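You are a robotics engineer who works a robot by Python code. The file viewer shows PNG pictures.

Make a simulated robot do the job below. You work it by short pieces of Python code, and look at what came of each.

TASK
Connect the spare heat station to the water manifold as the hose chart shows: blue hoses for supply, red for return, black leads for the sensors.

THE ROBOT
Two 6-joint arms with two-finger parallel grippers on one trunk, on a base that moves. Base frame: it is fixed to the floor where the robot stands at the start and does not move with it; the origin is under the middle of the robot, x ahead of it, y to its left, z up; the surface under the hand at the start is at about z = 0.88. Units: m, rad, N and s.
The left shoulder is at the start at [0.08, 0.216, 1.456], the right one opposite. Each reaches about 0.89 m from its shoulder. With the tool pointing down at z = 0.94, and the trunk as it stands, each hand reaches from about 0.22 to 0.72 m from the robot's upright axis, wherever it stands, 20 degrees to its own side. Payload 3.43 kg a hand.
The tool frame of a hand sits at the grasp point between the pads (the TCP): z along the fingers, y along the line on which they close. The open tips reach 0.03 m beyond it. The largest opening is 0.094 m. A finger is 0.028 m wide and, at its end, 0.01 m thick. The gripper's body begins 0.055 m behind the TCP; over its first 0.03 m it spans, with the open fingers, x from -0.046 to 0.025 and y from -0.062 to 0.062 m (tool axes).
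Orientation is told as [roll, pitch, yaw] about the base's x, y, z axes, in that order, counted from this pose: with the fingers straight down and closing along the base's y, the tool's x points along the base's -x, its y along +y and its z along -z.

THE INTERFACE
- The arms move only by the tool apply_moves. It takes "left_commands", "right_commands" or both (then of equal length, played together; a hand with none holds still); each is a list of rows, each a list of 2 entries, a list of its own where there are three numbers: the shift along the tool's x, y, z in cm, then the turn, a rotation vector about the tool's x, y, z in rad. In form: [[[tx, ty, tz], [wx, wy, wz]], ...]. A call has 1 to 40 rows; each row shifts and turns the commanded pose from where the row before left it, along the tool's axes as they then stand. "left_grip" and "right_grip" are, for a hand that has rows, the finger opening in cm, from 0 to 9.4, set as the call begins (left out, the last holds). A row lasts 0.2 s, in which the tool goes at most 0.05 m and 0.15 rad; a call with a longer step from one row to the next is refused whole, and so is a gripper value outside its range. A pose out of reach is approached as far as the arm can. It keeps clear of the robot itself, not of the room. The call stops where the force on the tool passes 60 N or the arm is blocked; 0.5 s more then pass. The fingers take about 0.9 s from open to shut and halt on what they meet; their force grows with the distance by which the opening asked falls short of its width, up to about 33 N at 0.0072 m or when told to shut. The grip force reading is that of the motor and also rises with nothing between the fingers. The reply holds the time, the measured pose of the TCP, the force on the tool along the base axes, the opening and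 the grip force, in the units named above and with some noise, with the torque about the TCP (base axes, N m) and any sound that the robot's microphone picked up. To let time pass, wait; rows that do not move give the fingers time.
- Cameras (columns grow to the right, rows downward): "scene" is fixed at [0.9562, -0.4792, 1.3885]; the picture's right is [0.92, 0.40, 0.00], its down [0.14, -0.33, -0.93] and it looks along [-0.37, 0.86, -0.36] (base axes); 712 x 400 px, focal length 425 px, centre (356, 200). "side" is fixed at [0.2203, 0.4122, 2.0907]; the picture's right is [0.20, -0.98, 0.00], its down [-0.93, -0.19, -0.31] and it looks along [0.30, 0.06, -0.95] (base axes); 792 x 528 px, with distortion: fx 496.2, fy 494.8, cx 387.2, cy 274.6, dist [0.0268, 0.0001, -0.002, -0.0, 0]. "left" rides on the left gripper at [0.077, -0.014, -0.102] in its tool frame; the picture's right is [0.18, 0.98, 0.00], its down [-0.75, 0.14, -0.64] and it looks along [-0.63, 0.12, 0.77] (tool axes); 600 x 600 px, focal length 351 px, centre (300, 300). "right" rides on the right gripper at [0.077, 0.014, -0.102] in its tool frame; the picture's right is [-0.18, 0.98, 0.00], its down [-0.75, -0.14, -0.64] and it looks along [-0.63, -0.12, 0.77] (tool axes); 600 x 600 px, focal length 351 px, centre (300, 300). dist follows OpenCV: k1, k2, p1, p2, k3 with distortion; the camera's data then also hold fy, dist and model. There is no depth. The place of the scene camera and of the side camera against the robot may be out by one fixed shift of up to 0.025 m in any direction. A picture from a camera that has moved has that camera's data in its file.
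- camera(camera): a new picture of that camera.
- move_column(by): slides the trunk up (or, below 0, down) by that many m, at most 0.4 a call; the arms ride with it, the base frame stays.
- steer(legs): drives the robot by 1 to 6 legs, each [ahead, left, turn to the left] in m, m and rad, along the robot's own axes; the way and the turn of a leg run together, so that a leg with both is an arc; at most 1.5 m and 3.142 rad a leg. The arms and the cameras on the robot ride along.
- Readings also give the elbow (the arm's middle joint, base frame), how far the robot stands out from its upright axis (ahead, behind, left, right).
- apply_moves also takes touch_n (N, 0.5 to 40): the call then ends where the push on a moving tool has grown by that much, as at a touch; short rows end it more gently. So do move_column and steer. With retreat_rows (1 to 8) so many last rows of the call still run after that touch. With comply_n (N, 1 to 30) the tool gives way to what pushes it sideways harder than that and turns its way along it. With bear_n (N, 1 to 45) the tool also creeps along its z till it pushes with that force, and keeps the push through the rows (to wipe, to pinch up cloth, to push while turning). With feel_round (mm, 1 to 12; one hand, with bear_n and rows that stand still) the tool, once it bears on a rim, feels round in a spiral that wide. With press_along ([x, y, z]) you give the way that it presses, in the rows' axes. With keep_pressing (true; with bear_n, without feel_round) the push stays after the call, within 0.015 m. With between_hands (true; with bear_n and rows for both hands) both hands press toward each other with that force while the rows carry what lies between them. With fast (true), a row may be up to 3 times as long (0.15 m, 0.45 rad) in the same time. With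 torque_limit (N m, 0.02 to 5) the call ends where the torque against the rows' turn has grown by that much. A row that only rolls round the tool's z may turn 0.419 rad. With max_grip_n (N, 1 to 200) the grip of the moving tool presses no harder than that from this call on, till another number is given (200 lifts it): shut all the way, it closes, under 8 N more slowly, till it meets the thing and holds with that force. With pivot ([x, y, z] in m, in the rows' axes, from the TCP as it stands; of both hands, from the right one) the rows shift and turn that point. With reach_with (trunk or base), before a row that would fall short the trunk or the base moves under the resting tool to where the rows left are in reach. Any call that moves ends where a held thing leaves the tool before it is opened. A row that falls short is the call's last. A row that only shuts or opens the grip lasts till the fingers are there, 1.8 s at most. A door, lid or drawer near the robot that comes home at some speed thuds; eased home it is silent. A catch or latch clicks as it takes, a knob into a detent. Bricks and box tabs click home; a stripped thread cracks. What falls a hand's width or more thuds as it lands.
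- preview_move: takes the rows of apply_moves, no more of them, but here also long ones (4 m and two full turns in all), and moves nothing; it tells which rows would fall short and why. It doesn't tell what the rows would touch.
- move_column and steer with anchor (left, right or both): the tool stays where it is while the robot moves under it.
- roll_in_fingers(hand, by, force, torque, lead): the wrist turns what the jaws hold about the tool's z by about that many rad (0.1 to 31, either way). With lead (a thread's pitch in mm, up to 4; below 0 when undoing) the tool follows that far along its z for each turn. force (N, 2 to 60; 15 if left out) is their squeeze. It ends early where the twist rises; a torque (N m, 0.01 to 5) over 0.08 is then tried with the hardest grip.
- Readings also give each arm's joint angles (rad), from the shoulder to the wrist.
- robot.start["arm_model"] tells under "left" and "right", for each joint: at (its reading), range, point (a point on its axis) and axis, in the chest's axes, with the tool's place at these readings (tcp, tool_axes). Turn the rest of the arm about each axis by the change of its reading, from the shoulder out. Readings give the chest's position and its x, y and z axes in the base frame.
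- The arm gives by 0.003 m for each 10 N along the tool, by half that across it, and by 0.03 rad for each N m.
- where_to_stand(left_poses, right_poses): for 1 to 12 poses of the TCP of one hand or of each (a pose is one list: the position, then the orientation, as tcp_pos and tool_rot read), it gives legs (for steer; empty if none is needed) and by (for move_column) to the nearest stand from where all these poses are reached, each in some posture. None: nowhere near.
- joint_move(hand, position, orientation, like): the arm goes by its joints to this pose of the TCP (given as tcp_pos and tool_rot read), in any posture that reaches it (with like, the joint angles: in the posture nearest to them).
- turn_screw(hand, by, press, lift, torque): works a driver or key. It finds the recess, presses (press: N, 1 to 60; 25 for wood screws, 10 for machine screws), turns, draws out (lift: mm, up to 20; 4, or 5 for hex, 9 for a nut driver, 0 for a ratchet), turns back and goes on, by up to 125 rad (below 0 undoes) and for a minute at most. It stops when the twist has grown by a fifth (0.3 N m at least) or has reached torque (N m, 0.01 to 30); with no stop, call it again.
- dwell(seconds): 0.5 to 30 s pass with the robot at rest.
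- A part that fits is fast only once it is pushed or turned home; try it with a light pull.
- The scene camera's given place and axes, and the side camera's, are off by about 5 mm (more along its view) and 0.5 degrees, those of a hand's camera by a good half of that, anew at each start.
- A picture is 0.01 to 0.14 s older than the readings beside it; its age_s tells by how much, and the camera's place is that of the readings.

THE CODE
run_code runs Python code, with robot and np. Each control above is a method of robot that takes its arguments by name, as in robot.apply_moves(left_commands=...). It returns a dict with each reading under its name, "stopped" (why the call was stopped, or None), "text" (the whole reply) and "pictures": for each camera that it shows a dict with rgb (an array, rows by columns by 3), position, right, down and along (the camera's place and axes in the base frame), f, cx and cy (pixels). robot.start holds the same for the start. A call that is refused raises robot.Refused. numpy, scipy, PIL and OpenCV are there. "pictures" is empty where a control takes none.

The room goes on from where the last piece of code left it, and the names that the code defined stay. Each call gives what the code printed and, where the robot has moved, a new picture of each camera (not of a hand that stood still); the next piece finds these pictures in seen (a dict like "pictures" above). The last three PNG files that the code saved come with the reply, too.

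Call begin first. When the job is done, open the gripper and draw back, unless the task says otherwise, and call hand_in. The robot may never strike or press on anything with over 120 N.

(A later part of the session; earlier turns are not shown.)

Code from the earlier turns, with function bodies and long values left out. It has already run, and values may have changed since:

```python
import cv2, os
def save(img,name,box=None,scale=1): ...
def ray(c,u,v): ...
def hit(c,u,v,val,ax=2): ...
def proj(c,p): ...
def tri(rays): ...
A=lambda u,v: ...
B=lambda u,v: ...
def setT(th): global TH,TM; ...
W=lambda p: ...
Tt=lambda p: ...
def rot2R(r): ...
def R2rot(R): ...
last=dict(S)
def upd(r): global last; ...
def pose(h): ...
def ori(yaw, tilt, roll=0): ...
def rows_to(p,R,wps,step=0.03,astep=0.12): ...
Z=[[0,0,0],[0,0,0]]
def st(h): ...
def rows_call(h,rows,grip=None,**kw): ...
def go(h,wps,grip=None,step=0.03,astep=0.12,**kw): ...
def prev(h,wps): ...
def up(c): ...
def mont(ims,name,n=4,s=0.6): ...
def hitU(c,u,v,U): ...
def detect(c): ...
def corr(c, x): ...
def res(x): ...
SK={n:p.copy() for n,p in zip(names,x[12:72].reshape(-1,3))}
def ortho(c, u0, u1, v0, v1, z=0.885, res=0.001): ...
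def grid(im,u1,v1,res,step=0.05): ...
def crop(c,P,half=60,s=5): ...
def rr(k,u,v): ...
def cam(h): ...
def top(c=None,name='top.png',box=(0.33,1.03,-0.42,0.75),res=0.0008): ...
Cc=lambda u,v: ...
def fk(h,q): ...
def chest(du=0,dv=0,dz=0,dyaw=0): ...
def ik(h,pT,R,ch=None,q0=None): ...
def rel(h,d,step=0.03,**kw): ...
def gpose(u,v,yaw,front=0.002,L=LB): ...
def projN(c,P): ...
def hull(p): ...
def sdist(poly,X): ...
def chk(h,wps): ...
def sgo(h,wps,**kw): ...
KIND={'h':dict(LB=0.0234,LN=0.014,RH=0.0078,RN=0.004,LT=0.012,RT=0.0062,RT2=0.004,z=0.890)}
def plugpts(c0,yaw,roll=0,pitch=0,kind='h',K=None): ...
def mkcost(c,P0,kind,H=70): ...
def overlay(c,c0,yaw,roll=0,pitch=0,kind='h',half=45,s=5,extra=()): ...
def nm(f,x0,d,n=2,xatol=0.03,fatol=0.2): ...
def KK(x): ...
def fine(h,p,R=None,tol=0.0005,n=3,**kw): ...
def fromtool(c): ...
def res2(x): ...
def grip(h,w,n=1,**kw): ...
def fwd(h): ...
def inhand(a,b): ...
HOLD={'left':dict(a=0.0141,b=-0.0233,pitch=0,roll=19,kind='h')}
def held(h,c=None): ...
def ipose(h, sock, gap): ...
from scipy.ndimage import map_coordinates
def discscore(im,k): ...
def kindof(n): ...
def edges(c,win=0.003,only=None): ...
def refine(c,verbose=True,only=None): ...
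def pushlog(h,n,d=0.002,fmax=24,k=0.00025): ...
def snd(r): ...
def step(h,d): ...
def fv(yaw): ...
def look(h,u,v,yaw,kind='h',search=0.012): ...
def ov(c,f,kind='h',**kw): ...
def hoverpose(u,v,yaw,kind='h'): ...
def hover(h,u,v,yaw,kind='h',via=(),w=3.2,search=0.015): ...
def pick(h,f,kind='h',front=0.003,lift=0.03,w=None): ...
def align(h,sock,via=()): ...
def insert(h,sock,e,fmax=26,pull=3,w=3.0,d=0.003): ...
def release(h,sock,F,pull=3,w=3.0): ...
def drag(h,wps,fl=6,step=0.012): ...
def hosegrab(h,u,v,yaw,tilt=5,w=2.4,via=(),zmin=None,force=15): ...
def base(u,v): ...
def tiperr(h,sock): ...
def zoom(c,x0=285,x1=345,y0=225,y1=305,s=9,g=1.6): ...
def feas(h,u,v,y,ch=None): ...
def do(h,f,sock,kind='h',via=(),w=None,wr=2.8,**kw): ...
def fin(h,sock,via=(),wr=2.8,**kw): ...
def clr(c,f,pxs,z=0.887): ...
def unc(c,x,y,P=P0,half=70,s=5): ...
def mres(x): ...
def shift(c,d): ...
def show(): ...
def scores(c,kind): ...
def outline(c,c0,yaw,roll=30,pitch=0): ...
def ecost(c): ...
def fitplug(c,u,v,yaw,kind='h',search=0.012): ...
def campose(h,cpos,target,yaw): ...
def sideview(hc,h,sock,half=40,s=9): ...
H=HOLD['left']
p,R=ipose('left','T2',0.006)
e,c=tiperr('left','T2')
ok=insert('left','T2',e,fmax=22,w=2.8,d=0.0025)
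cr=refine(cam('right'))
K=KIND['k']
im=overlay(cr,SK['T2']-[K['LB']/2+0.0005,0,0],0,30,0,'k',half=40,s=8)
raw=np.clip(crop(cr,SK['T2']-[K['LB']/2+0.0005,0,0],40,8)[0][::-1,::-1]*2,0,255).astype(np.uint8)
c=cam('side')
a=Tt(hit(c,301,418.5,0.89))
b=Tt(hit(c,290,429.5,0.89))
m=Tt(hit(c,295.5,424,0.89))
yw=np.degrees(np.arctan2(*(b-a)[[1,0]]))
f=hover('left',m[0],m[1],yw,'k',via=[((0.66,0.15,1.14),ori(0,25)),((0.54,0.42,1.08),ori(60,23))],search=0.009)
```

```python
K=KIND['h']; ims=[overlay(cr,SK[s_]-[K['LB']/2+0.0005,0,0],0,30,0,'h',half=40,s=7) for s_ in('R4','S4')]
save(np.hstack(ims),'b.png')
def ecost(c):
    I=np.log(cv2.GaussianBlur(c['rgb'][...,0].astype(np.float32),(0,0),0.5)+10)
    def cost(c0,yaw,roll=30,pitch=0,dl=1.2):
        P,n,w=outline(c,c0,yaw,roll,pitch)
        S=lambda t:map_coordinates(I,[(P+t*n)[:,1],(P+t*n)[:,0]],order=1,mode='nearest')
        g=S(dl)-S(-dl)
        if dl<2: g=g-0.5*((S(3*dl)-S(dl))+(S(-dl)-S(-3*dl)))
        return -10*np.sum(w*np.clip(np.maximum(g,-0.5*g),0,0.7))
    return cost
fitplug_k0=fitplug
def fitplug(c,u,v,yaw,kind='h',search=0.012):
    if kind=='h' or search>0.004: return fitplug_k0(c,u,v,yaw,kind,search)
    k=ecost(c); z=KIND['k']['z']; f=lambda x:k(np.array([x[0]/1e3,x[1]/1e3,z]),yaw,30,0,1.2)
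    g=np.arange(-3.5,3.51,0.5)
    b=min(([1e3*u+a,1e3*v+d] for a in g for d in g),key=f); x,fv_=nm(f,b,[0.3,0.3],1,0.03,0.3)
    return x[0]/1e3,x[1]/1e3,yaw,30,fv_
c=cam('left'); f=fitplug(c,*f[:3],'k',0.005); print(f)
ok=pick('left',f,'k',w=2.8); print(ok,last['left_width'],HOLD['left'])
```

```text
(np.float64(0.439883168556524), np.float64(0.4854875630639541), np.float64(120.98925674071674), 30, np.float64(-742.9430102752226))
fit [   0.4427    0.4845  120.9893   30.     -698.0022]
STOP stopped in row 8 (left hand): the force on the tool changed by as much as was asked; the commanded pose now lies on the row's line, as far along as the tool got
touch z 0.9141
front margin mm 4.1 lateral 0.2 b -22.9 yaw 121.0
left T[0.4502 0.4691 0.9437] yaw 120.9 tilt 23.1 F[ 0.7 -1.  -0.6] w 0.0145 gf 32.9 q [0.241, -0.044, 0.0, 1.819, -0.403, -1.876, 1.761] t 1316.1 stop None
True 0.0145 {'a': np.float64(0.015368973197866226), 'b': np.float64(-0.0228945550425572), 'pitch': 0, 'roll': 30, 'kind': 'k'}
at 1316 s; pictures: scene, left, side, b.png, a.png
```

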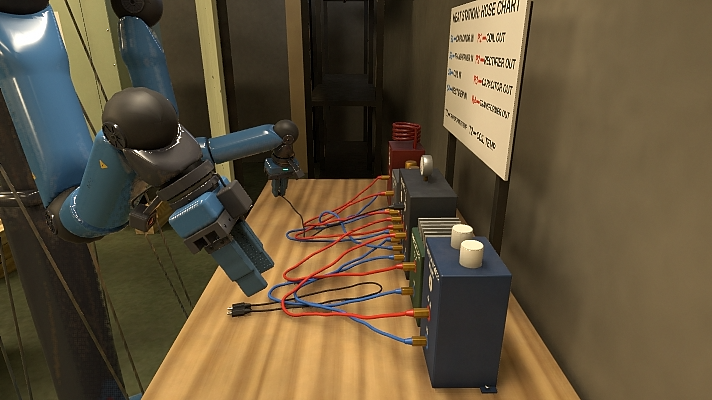

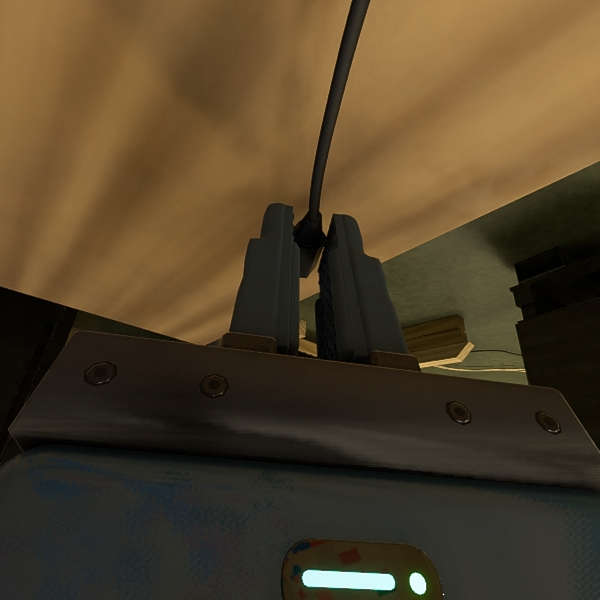

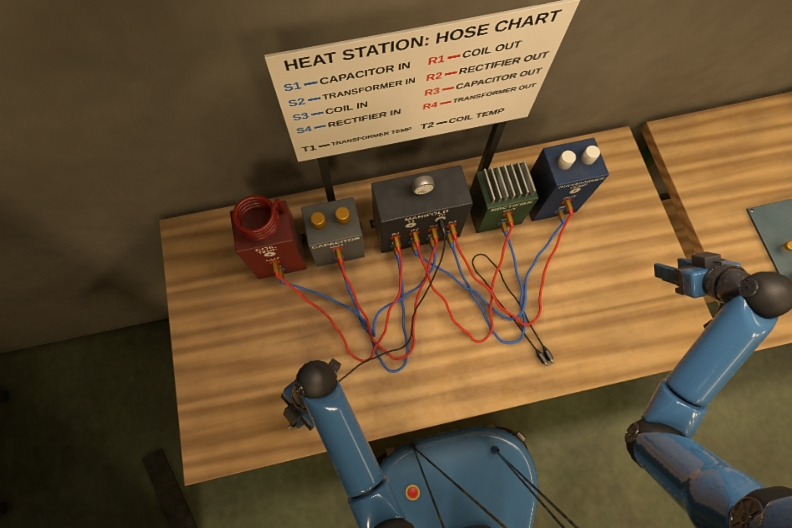

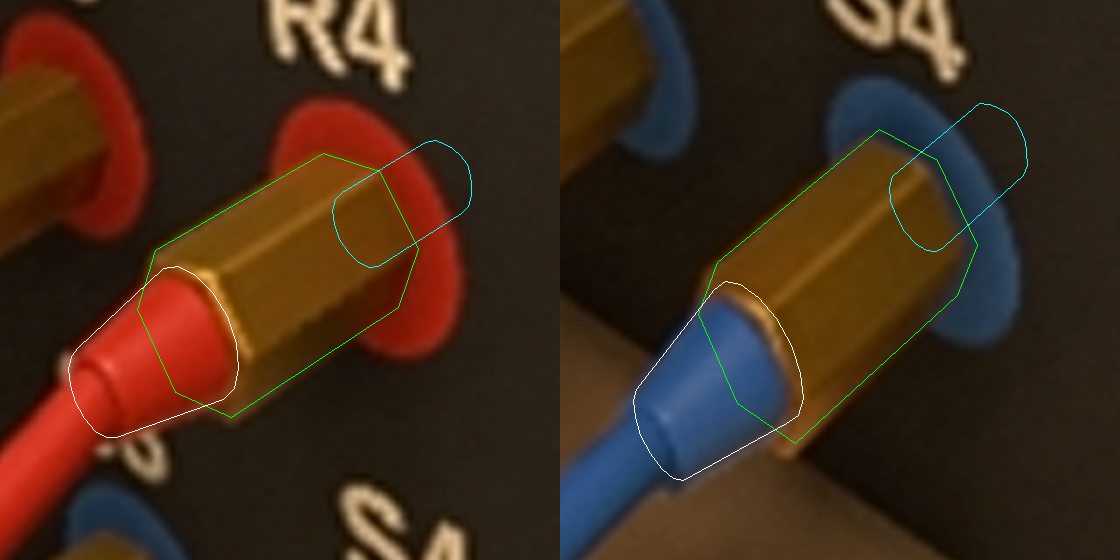

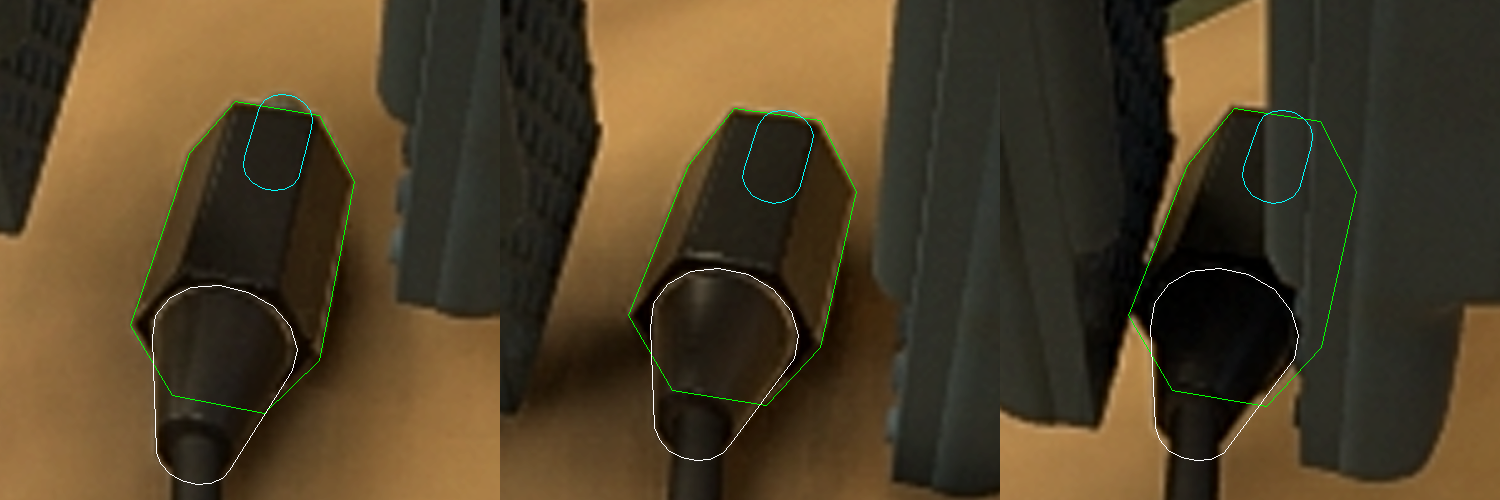

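```python
h='left'; HOLD[h]['a']+=0.0012; HOLD[h]['b']-=0.0014
ok=fin(h,'coilT',via=[((0.53,0.46,1.02),ori(70,23)),((0.66,0.464,1.09),ori(5,23))],fmax=20,d=0.0025); print(ok)
```

```text
left T[0.7482 0.466  1.0561] yaw 0.0 tilt 22.9 F[-0.1 -0.2  0.1] w 0.0145 gf 32.5 q [0.283, 0.532, 0.0, 1.377, 0.119, -1.527, -0.269] t 1322.2 stop None
refine [ 0.17 -0.06  0.95] [-0.52 -0.44  0.61  0.05] {'coilI': 17, 'coilO': 4, 'capI': 26, 'capO': 22, 'coilT': 10} rms 0.51
tip-socket mm [-17.43   2.06   0.03] yaw -0.0 pitch -0.2 True
refine [0.39 0.48 0.48] [-0.66 -0.17  0.89  0.06] {'coilI': 6, 'coilO': 20, 'capI': 25, 'capO': 22} rms 0.7
tip-socket mm [-5.5  -0.07  0.35] yaw -0.0 pitch -0.2 True
[0.7625 0.464  1.0568] [ 0.2  0.  -0.1] [ 0.01  0.02 -0.02] 0.0145 []
  depth -2.8 [-1.6 -1.9  0.7] []
  depth -2.0 [-3.7 -2.2  1.4] []
  depth -0.1 [-6.  -0.9  0.6] []
  depth 0.9 [-9.4 -1.1  1.1] []
NOT SEATED
False
at 1329 s; pictures: scene, left, side, b.png
```

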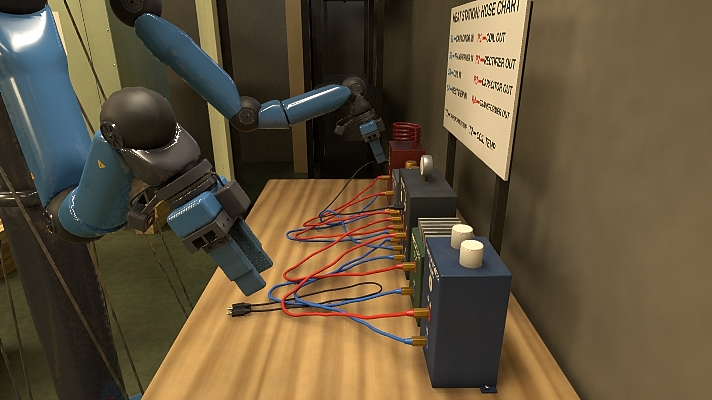

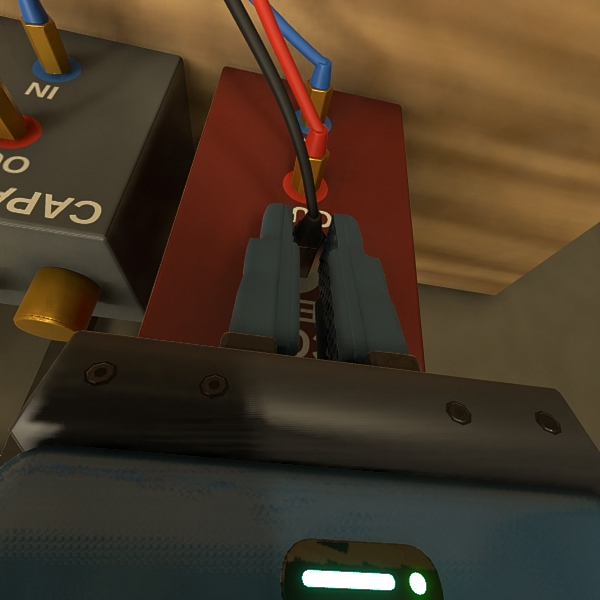

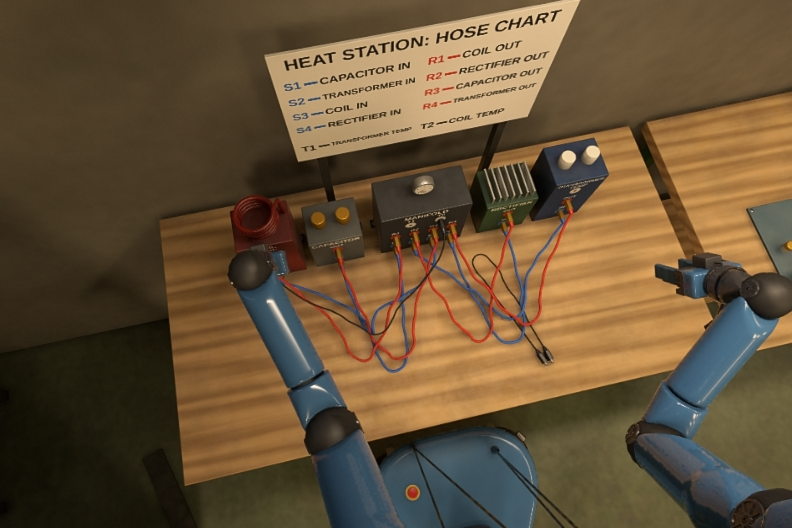

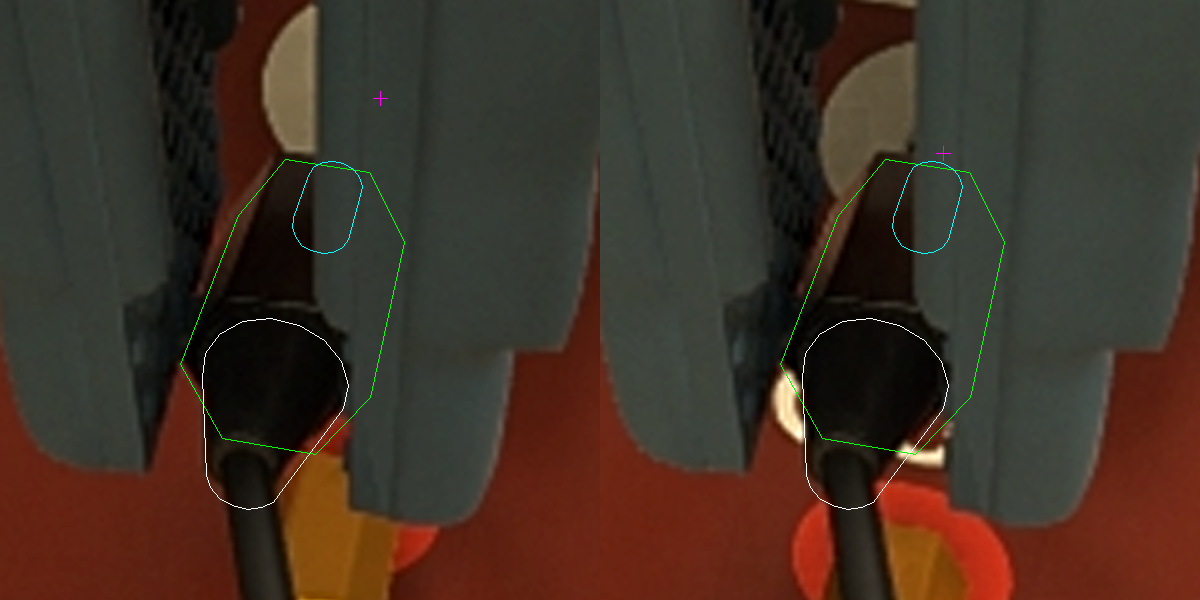

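```python
upd(robot.dwell(seconds=0.5)); st(h); e,c=tiperr(h,'coilT'); print(Tt(c['tp']))
save(overlay(c,*held(h,c),'k',half=60,extra=[SK['coilT']]),'b.png')
```

```text
left T[0.7669 0.4643 1.0569] yaw 0.1 tilt 22.2 F[-10.4   0.7   1.3] w 0.0145 gf 33.5 q [0.267, 0.599, 0.0, 1.265, 0.11, -1.492, -0.258] t 1329.5 stop None
refine [-0.62 -1.03 -0.44] [ 0.18 -1.37  1.55  0.06] {'coilI': 6, 'coilO': 24, 'capI': 25, 'capO': 22} rms 0.77
tip-socket mm [ 1.63 -0.53  0.63] yaw -0.1 pitch -0.8 True
[0.767  0.4636 1.057 ]
at 1330 s; pictures: scene, side, b.png
```

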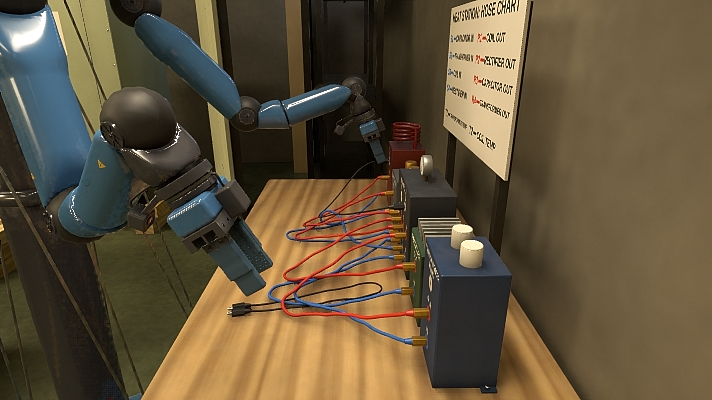

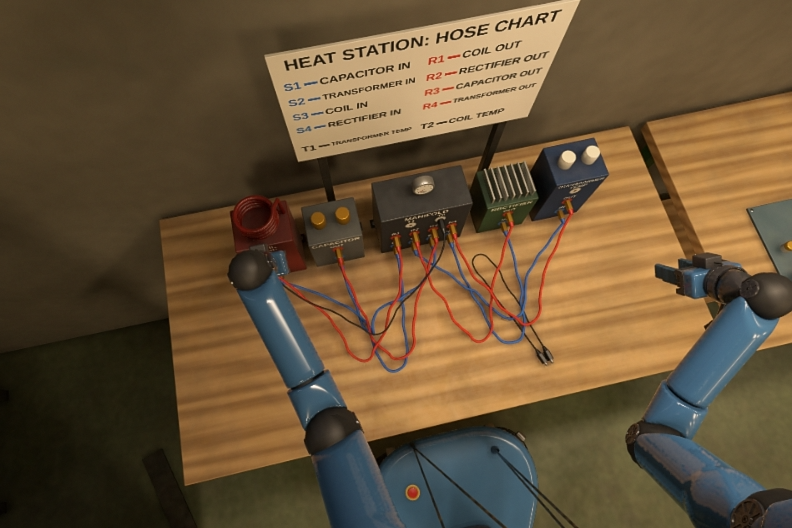

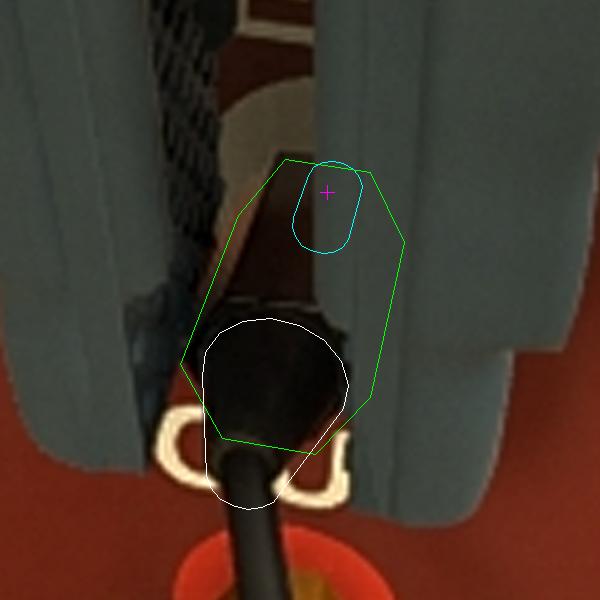

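```python
def more(h,sock,n=3,fmax=18,w=2.8):
    for i in range(n):
        p,R=pose(h); r=rows_call(h,rows_to(p,R,[(p+W([0.0025,0,0]),None)],0.0015)+[Z,Z,Z]); F=Tt(last[h+'_mean force'])
        print(Tt(pose(h)[0]),F.round(1),snd(r))
        if any('snap' in s or 'click' in s for s in snd(r)): return release(h,sock,F,3,w)
        if r['stopped'] or -F[0]>fmax-3: break
    return False
print(more(h,'coilT'))
```

```text
[0.7712 0.4631 1.0564] [-7.7  0.1 -1. ] ['heard: snap']
[0.771  0.463  1.0561] [-0.9  1.3  0.2] [0.04 0.05 0.08] 0.0145 []
[0.7704 0.4633 1.0568] [4.8 2.7 0. ] [ 0.1  -0.14  0.08] 0.0145 []
pull [4.8 2.7 0. ] moved mm -0.8
[0.7707 0.4633 1.057 ] [ 1.8  2.4 -0.8] [ 0.06 -0.07  0.11] 0.0145 []
['capI', 'S1', 'recI', 'S4', 'S2', 'trI', 'coilI', 'S3', 'capO', 'R3', 'R1', 'coilO', 'R2', 'recO', 'R4', 'trO', 'T2', 'coilT']
True
at 1336 s; pictures: scene, left, side, c.png
```

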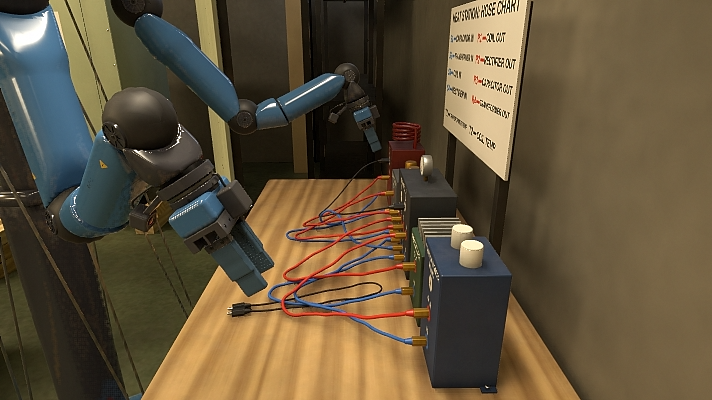

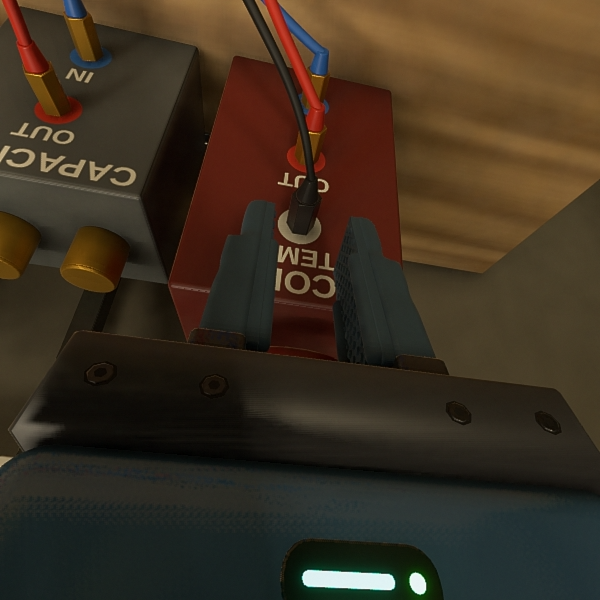

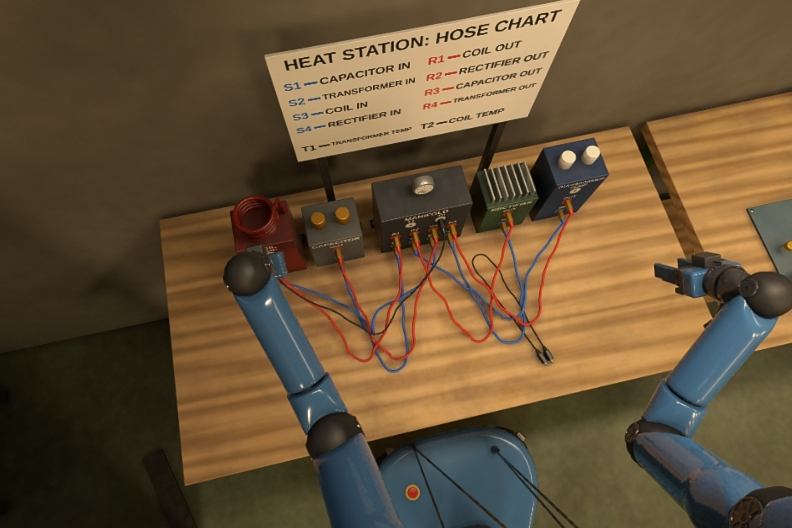

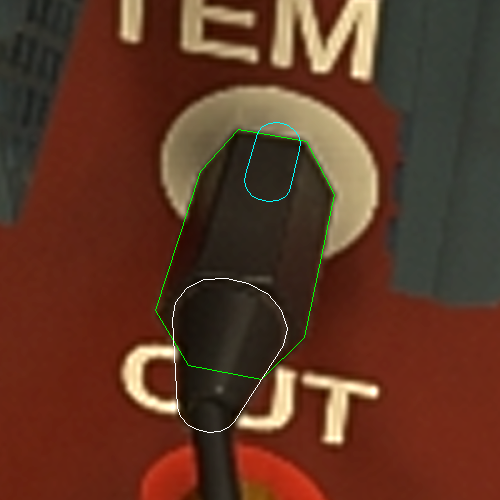

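```python
sgo('left',[((0.64,0.50,1.13),ori(5,28)),((0.52,0.60,1.11),ori(15,32))])
h='right'
sgo(h,[((0.52,-0.16,1.05),ori(10,15)),((0.495,-0.113,0.975),ori(12,8))],grip=4); upd(robot.dwell(seconds=0.7)); st(h)
c=cam(h)
save(grid(ortho(c,0.41,0.58,-0.20,-0.03,0.885,0.0002),0.58,-0.03,0.0002),'top.png')
```

```text
right T[ 0.494  -0.1145  0.9756] yaw 12.1 tilt 8.2 F[-0.4  0.4  0.5] w 0.0404 gf 0.0 q [0.026, -0.127, 0.0, 2.051, 0.033, -1.784, -0.223] t 1343.0 stop None
at 1343 s; pictures: scene, right, left, side, top.png
```

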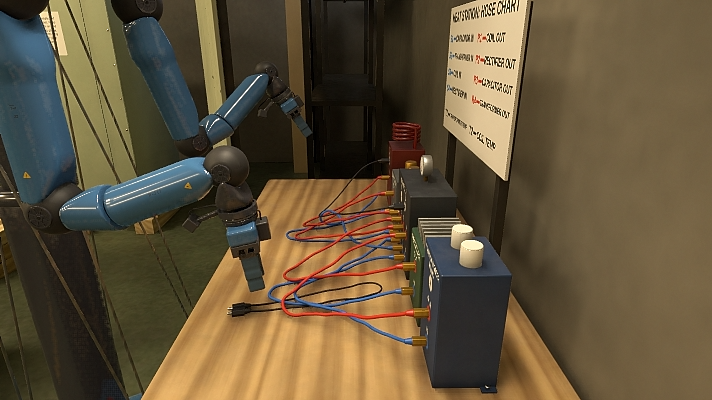

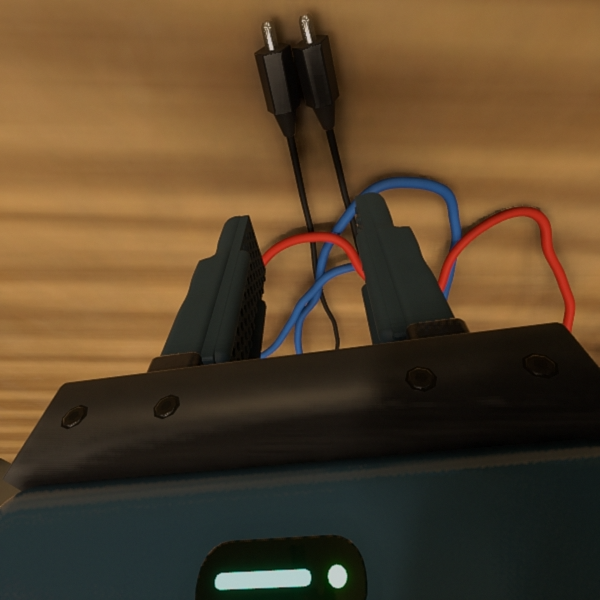

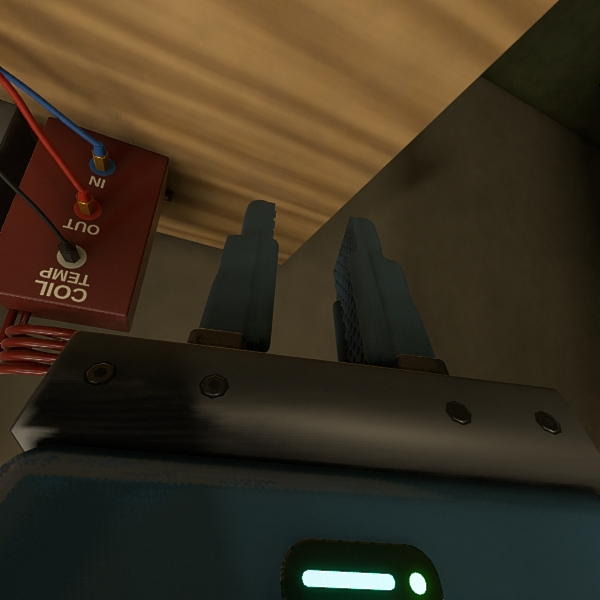

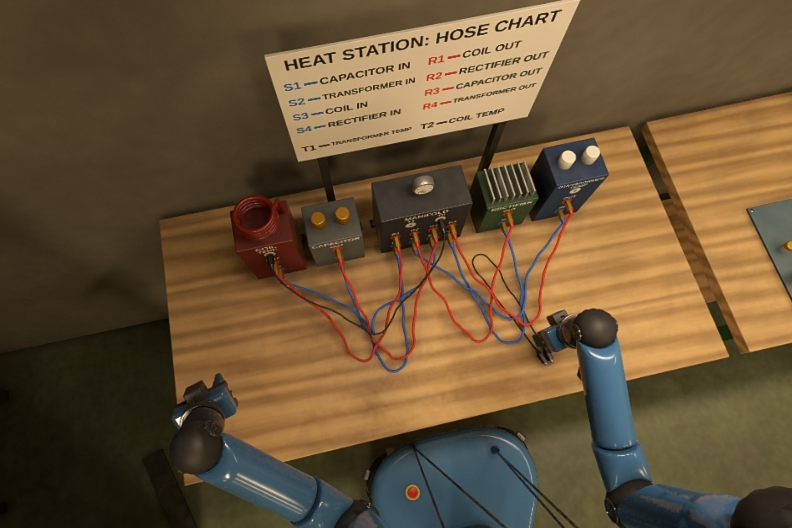

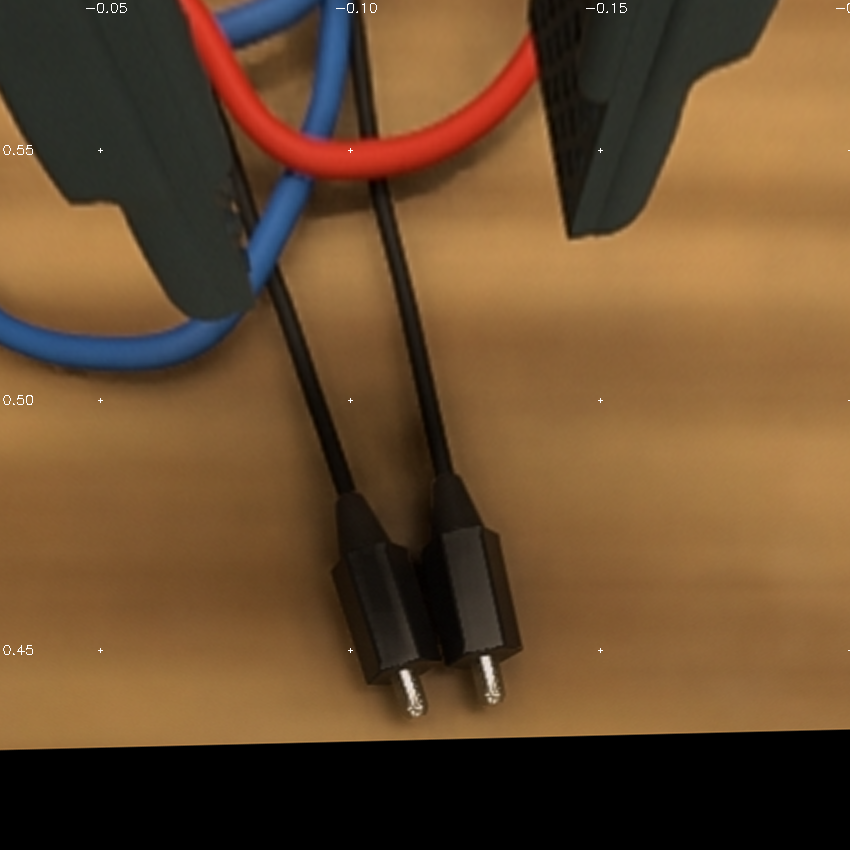

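```python
r=hosegrab(h,0.506,-0.1140,12.5,tilt=5,w=1.05,force=12); print(r,last[h+'_width'])
```

```text
STOP stopped in row 8 (right hand): the force on the tool changed by as much as was asked; the commanded pose now lies on the row's line, as far along as the tool got
right T[ 0.5027 -0.1141  0.9121] yaw 12.8 tilt 4.8 F[-0.3  0.7 -0.3] w 0.0036 gf 13.3 q [0.012, -0.096, 0.0, 1.822, 0.014, -1.644, -0.229] t 1348.7 stop None
True 0.0036
at 1349 s; pictures: scene, right, side, a.png
```

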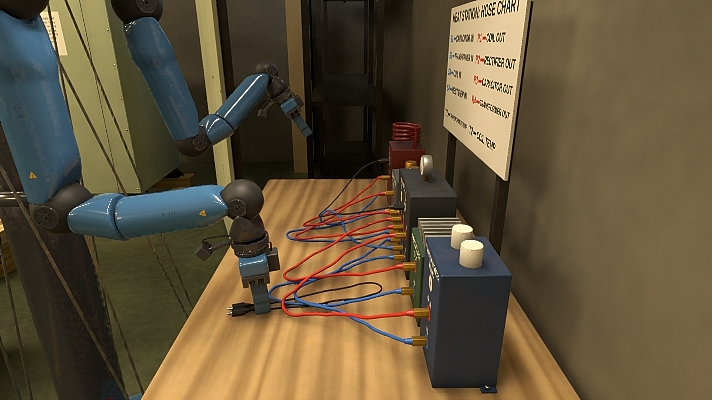

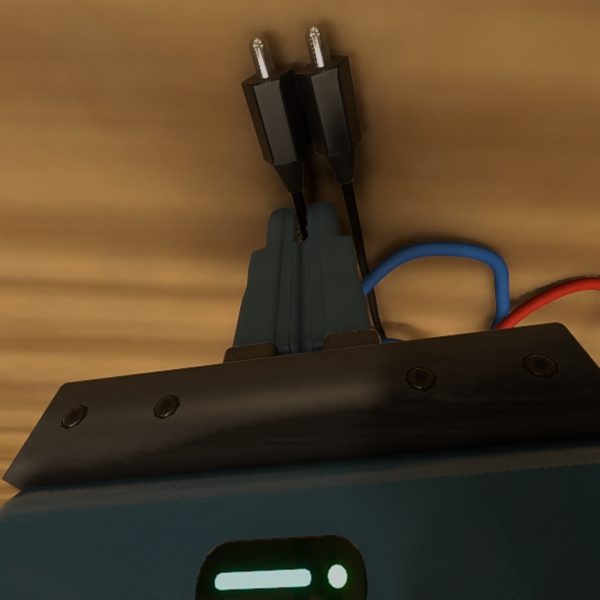

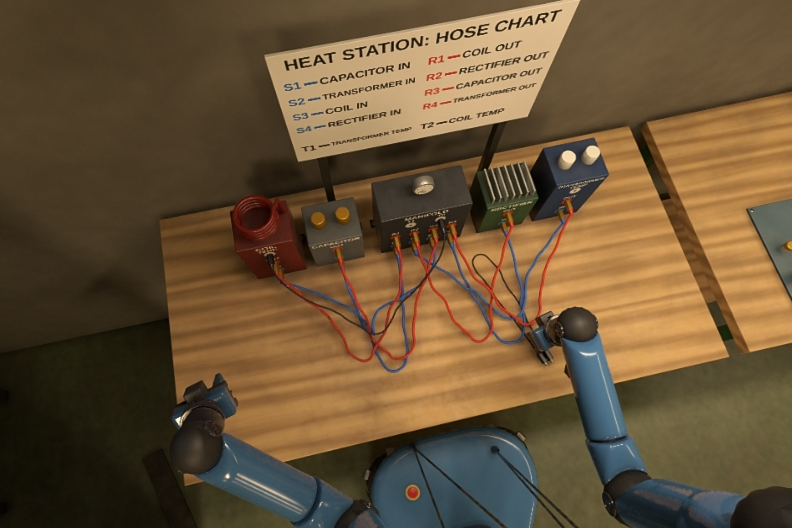

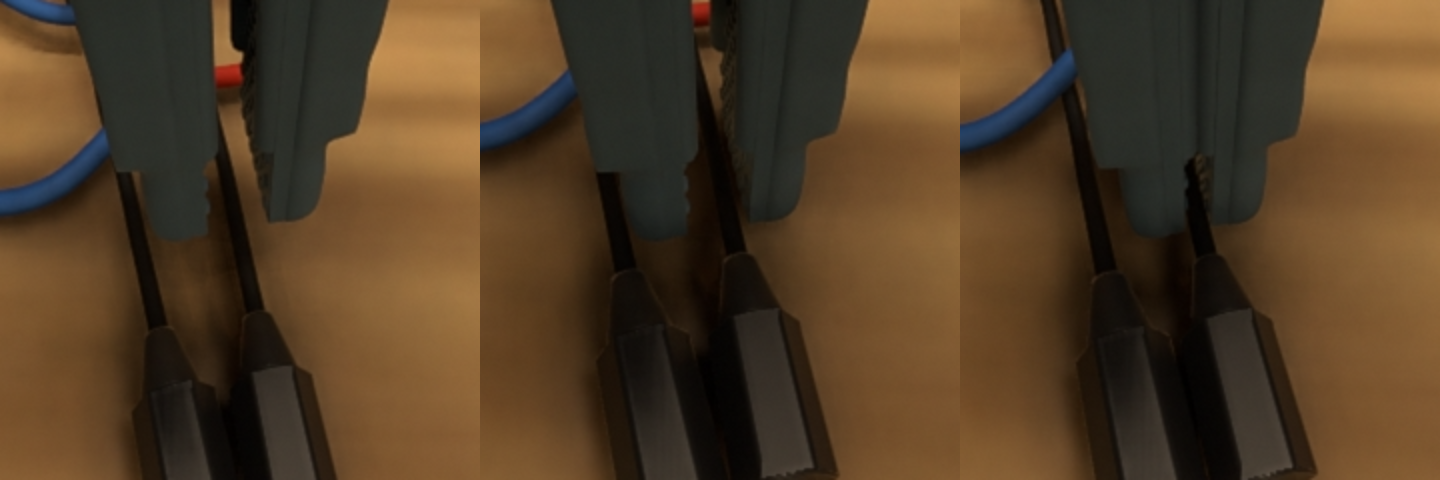

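```python
wps=[((0.495,-0.135,0.945),ori(25,5)),((0.485,-0.20,0.965),ori(55,5)),((0.49,-0.30,0.965),ori(80,5)),((0.493,-0.28,0.935),ori(80,5)),((0.498,-0.25,0.917),ori(80,5)),((0.502,-0.228,0.914),ori(80,5))]
t=prev(h,wps); print(t)
if 'every row' in t:
    print(drag(h,wps,fl=5,step=0.01)); st(h)
```

```text
every row is in reach
True
right T[ 0.5009 -0.2262  0.9132] yaw 79.9 tilt 5.2 F[-0.  -0.1 -0.2] w 0.0034 gf 14.0 q [0.379, 0.005, 0.0, 1.719, 0.089, -1.749, -1.751] t 1359.1 stop None
at 1359 s; pictures: scene, right, side
```

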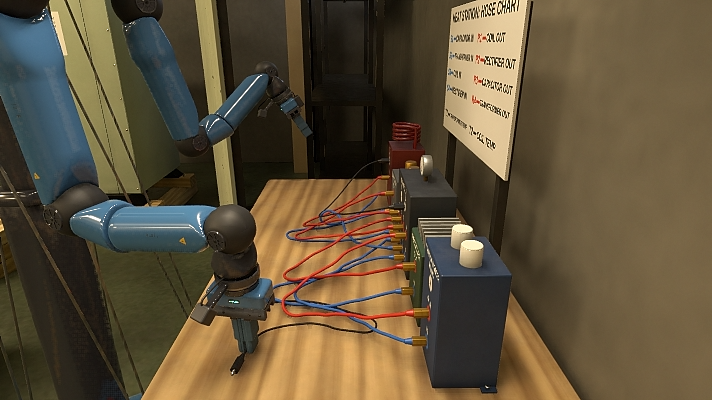

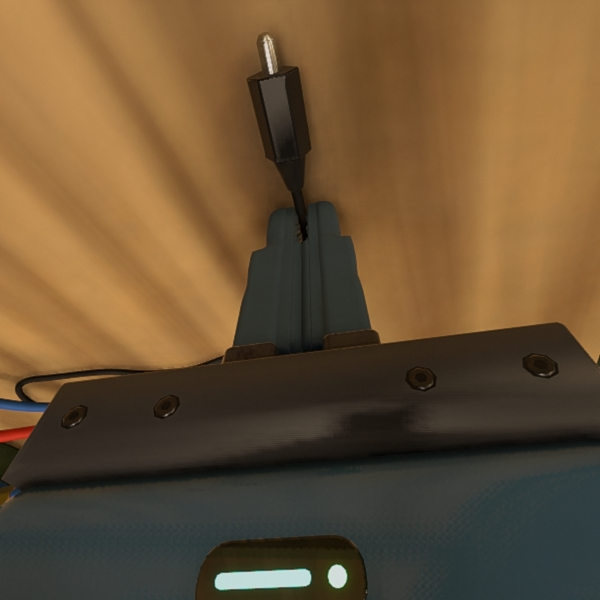

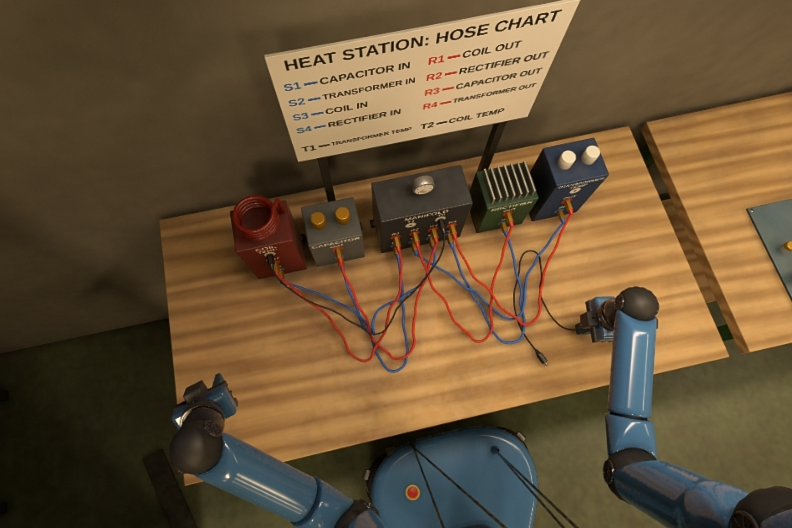

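```python
c=cam(h); f0=fitplug(c,*Tt(hit(c,280,112,0.89))[:2],-102,'k',0.005); print(f0)
grip(h,2.4,max_grip_n=200); rel(h,[0,0,0.09],step=0.012)
print(feas(h,*f0[:3]))
f=hover(h,*f0[:3],'k',via=[((0.50,-0.25,1.03),ori(0,15)),((0.50,-0.24,1.0),ori(-70,20))],search=0.007)
top(box=(0.33,0.9,-0.55,0.35))
```

```text
(np.float64(0.49313298692278523), np.float64(-0.27022101142762606), np.float64(-100.58486489709142), 30, np.float64(-1357.3596197778797))
[(0, np.float64(0.34), [0.19, -0.02, 1.69, -0.4, -1.67, 1.53]), (0, np.float64(0.17), [0.12, -0.0, 1.84, -0.42, -1.84, 1.53])]
right T[ 0.5006 -0.2319  0.9655] yaw -100.7 tilt 23.3 F[ 0.1 -0.6  0.5] w 0.0315 gf 0.0 q [0.115, 0.0, 0.0, 1.84, -0.422, -1.85, 1.529] t 1368.2 stop None
fit [   0.4863   -0.2694 -118.5966   30.     -825.4659]
at 1369 s; pictures: scene, right, side, a.png, top.png
```

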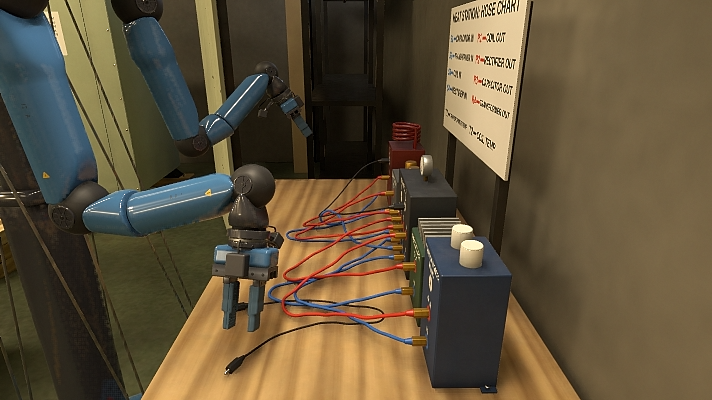

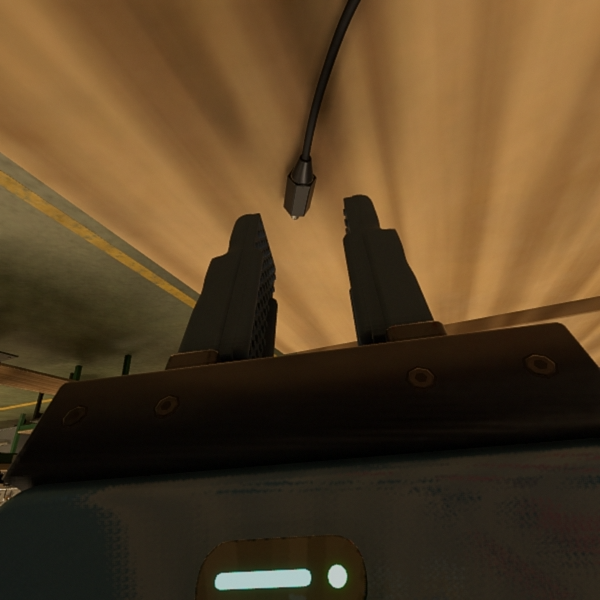

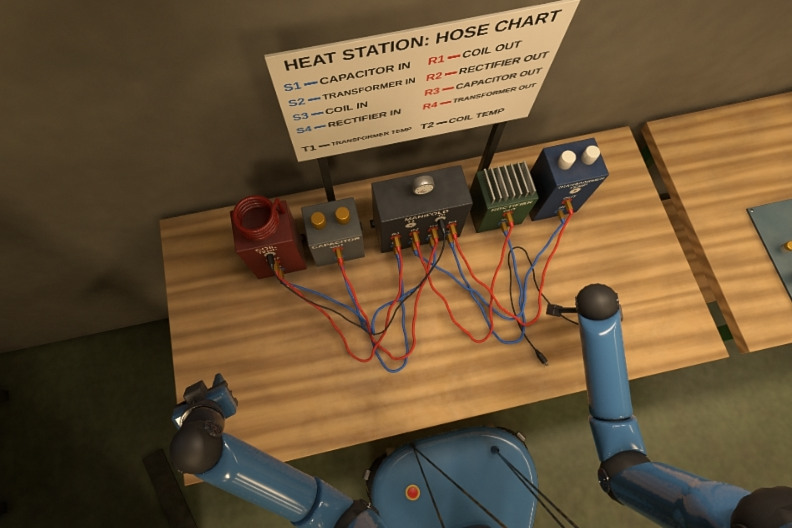

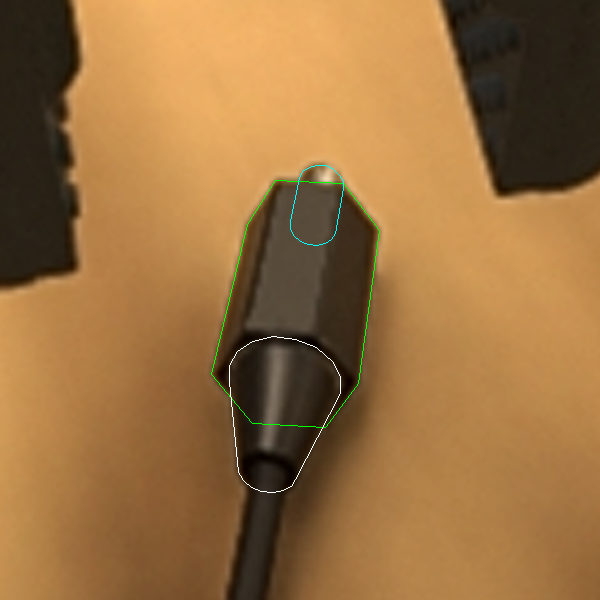

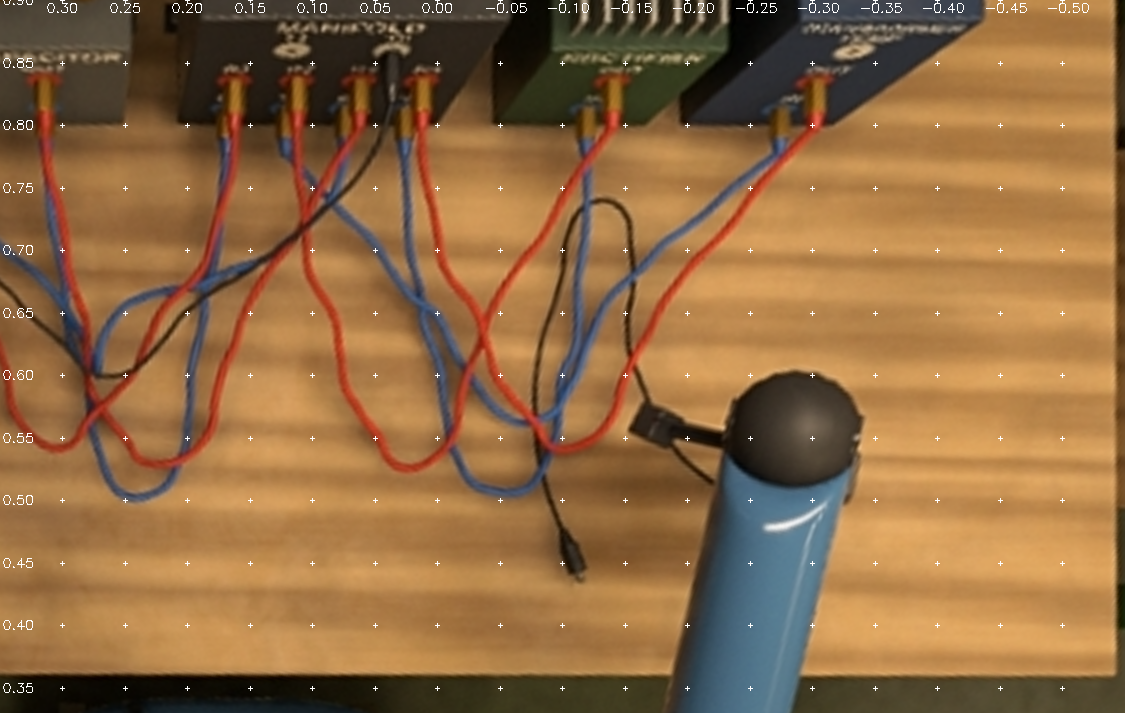

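```python
print(feas(h,*f[:3]))
ok=pick(h,f,'k',w=2.8); print(ok,last[h+'_width'],HOLD[h])
if ok and 0.010<last[h+'_width']<0.0165:
    HOLD[h]['a']+=0.0012; HOLD[h]['b']-=0.0007
    wps=[((0.53,-0.32,0.98),ori(-85,23)),((0.56,-0.38,1.08),ori(-35,28)),((0.57,-0.41,1.22),ori(-20,45))]
    t=prev(h,wps); print(t)
    if 'every row' in t: print(drag(h,wps,fl=4,step=0.012))
    upd(robot.dwell(seconds=1)); top(box=(0.33,0.9,-0.55,0.35))
```

```text
[(0, np.float64(0.23), [0.2, 0.05, 1.63, -0.39, -1.78, 1.81]), (0, np.float64(0.06), [0.14, 0.08, 1.75, -0.4, -1.94, 1.81])]
fit [   0.4885   -0.2684 -118.5966   30.     -724.6329]
STOP stopped in row 8 (right hand): the force on the tool changed by as much as was asked; the commanded pose now lies on the row's line, as far along as the tool got
touch z 0.9136
front margin mm 4.7 lateral -0.3 b -23.0 yaw -118.6
right T[ 0.4986 -0.2543  0.9444] yaw -118.3 tilt 23.4 F[-0.4 -0.1 -0.4] w 0.0144 gf 32.6 q [0.19, 0.065, 0.0, 1.695, -0.407, -1.871, 1.78] t 1376.0 stop None
True 0.0144 {'a': np.float64(0.01595369582329391), 'b': np.float64(-0.02295635036950975), 'pitch': 0, 'roll': 30, 'kind': 'k'}
every row is in reach
True
at 1388 s; pictures: scene, right, side, a.png, top.png
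```

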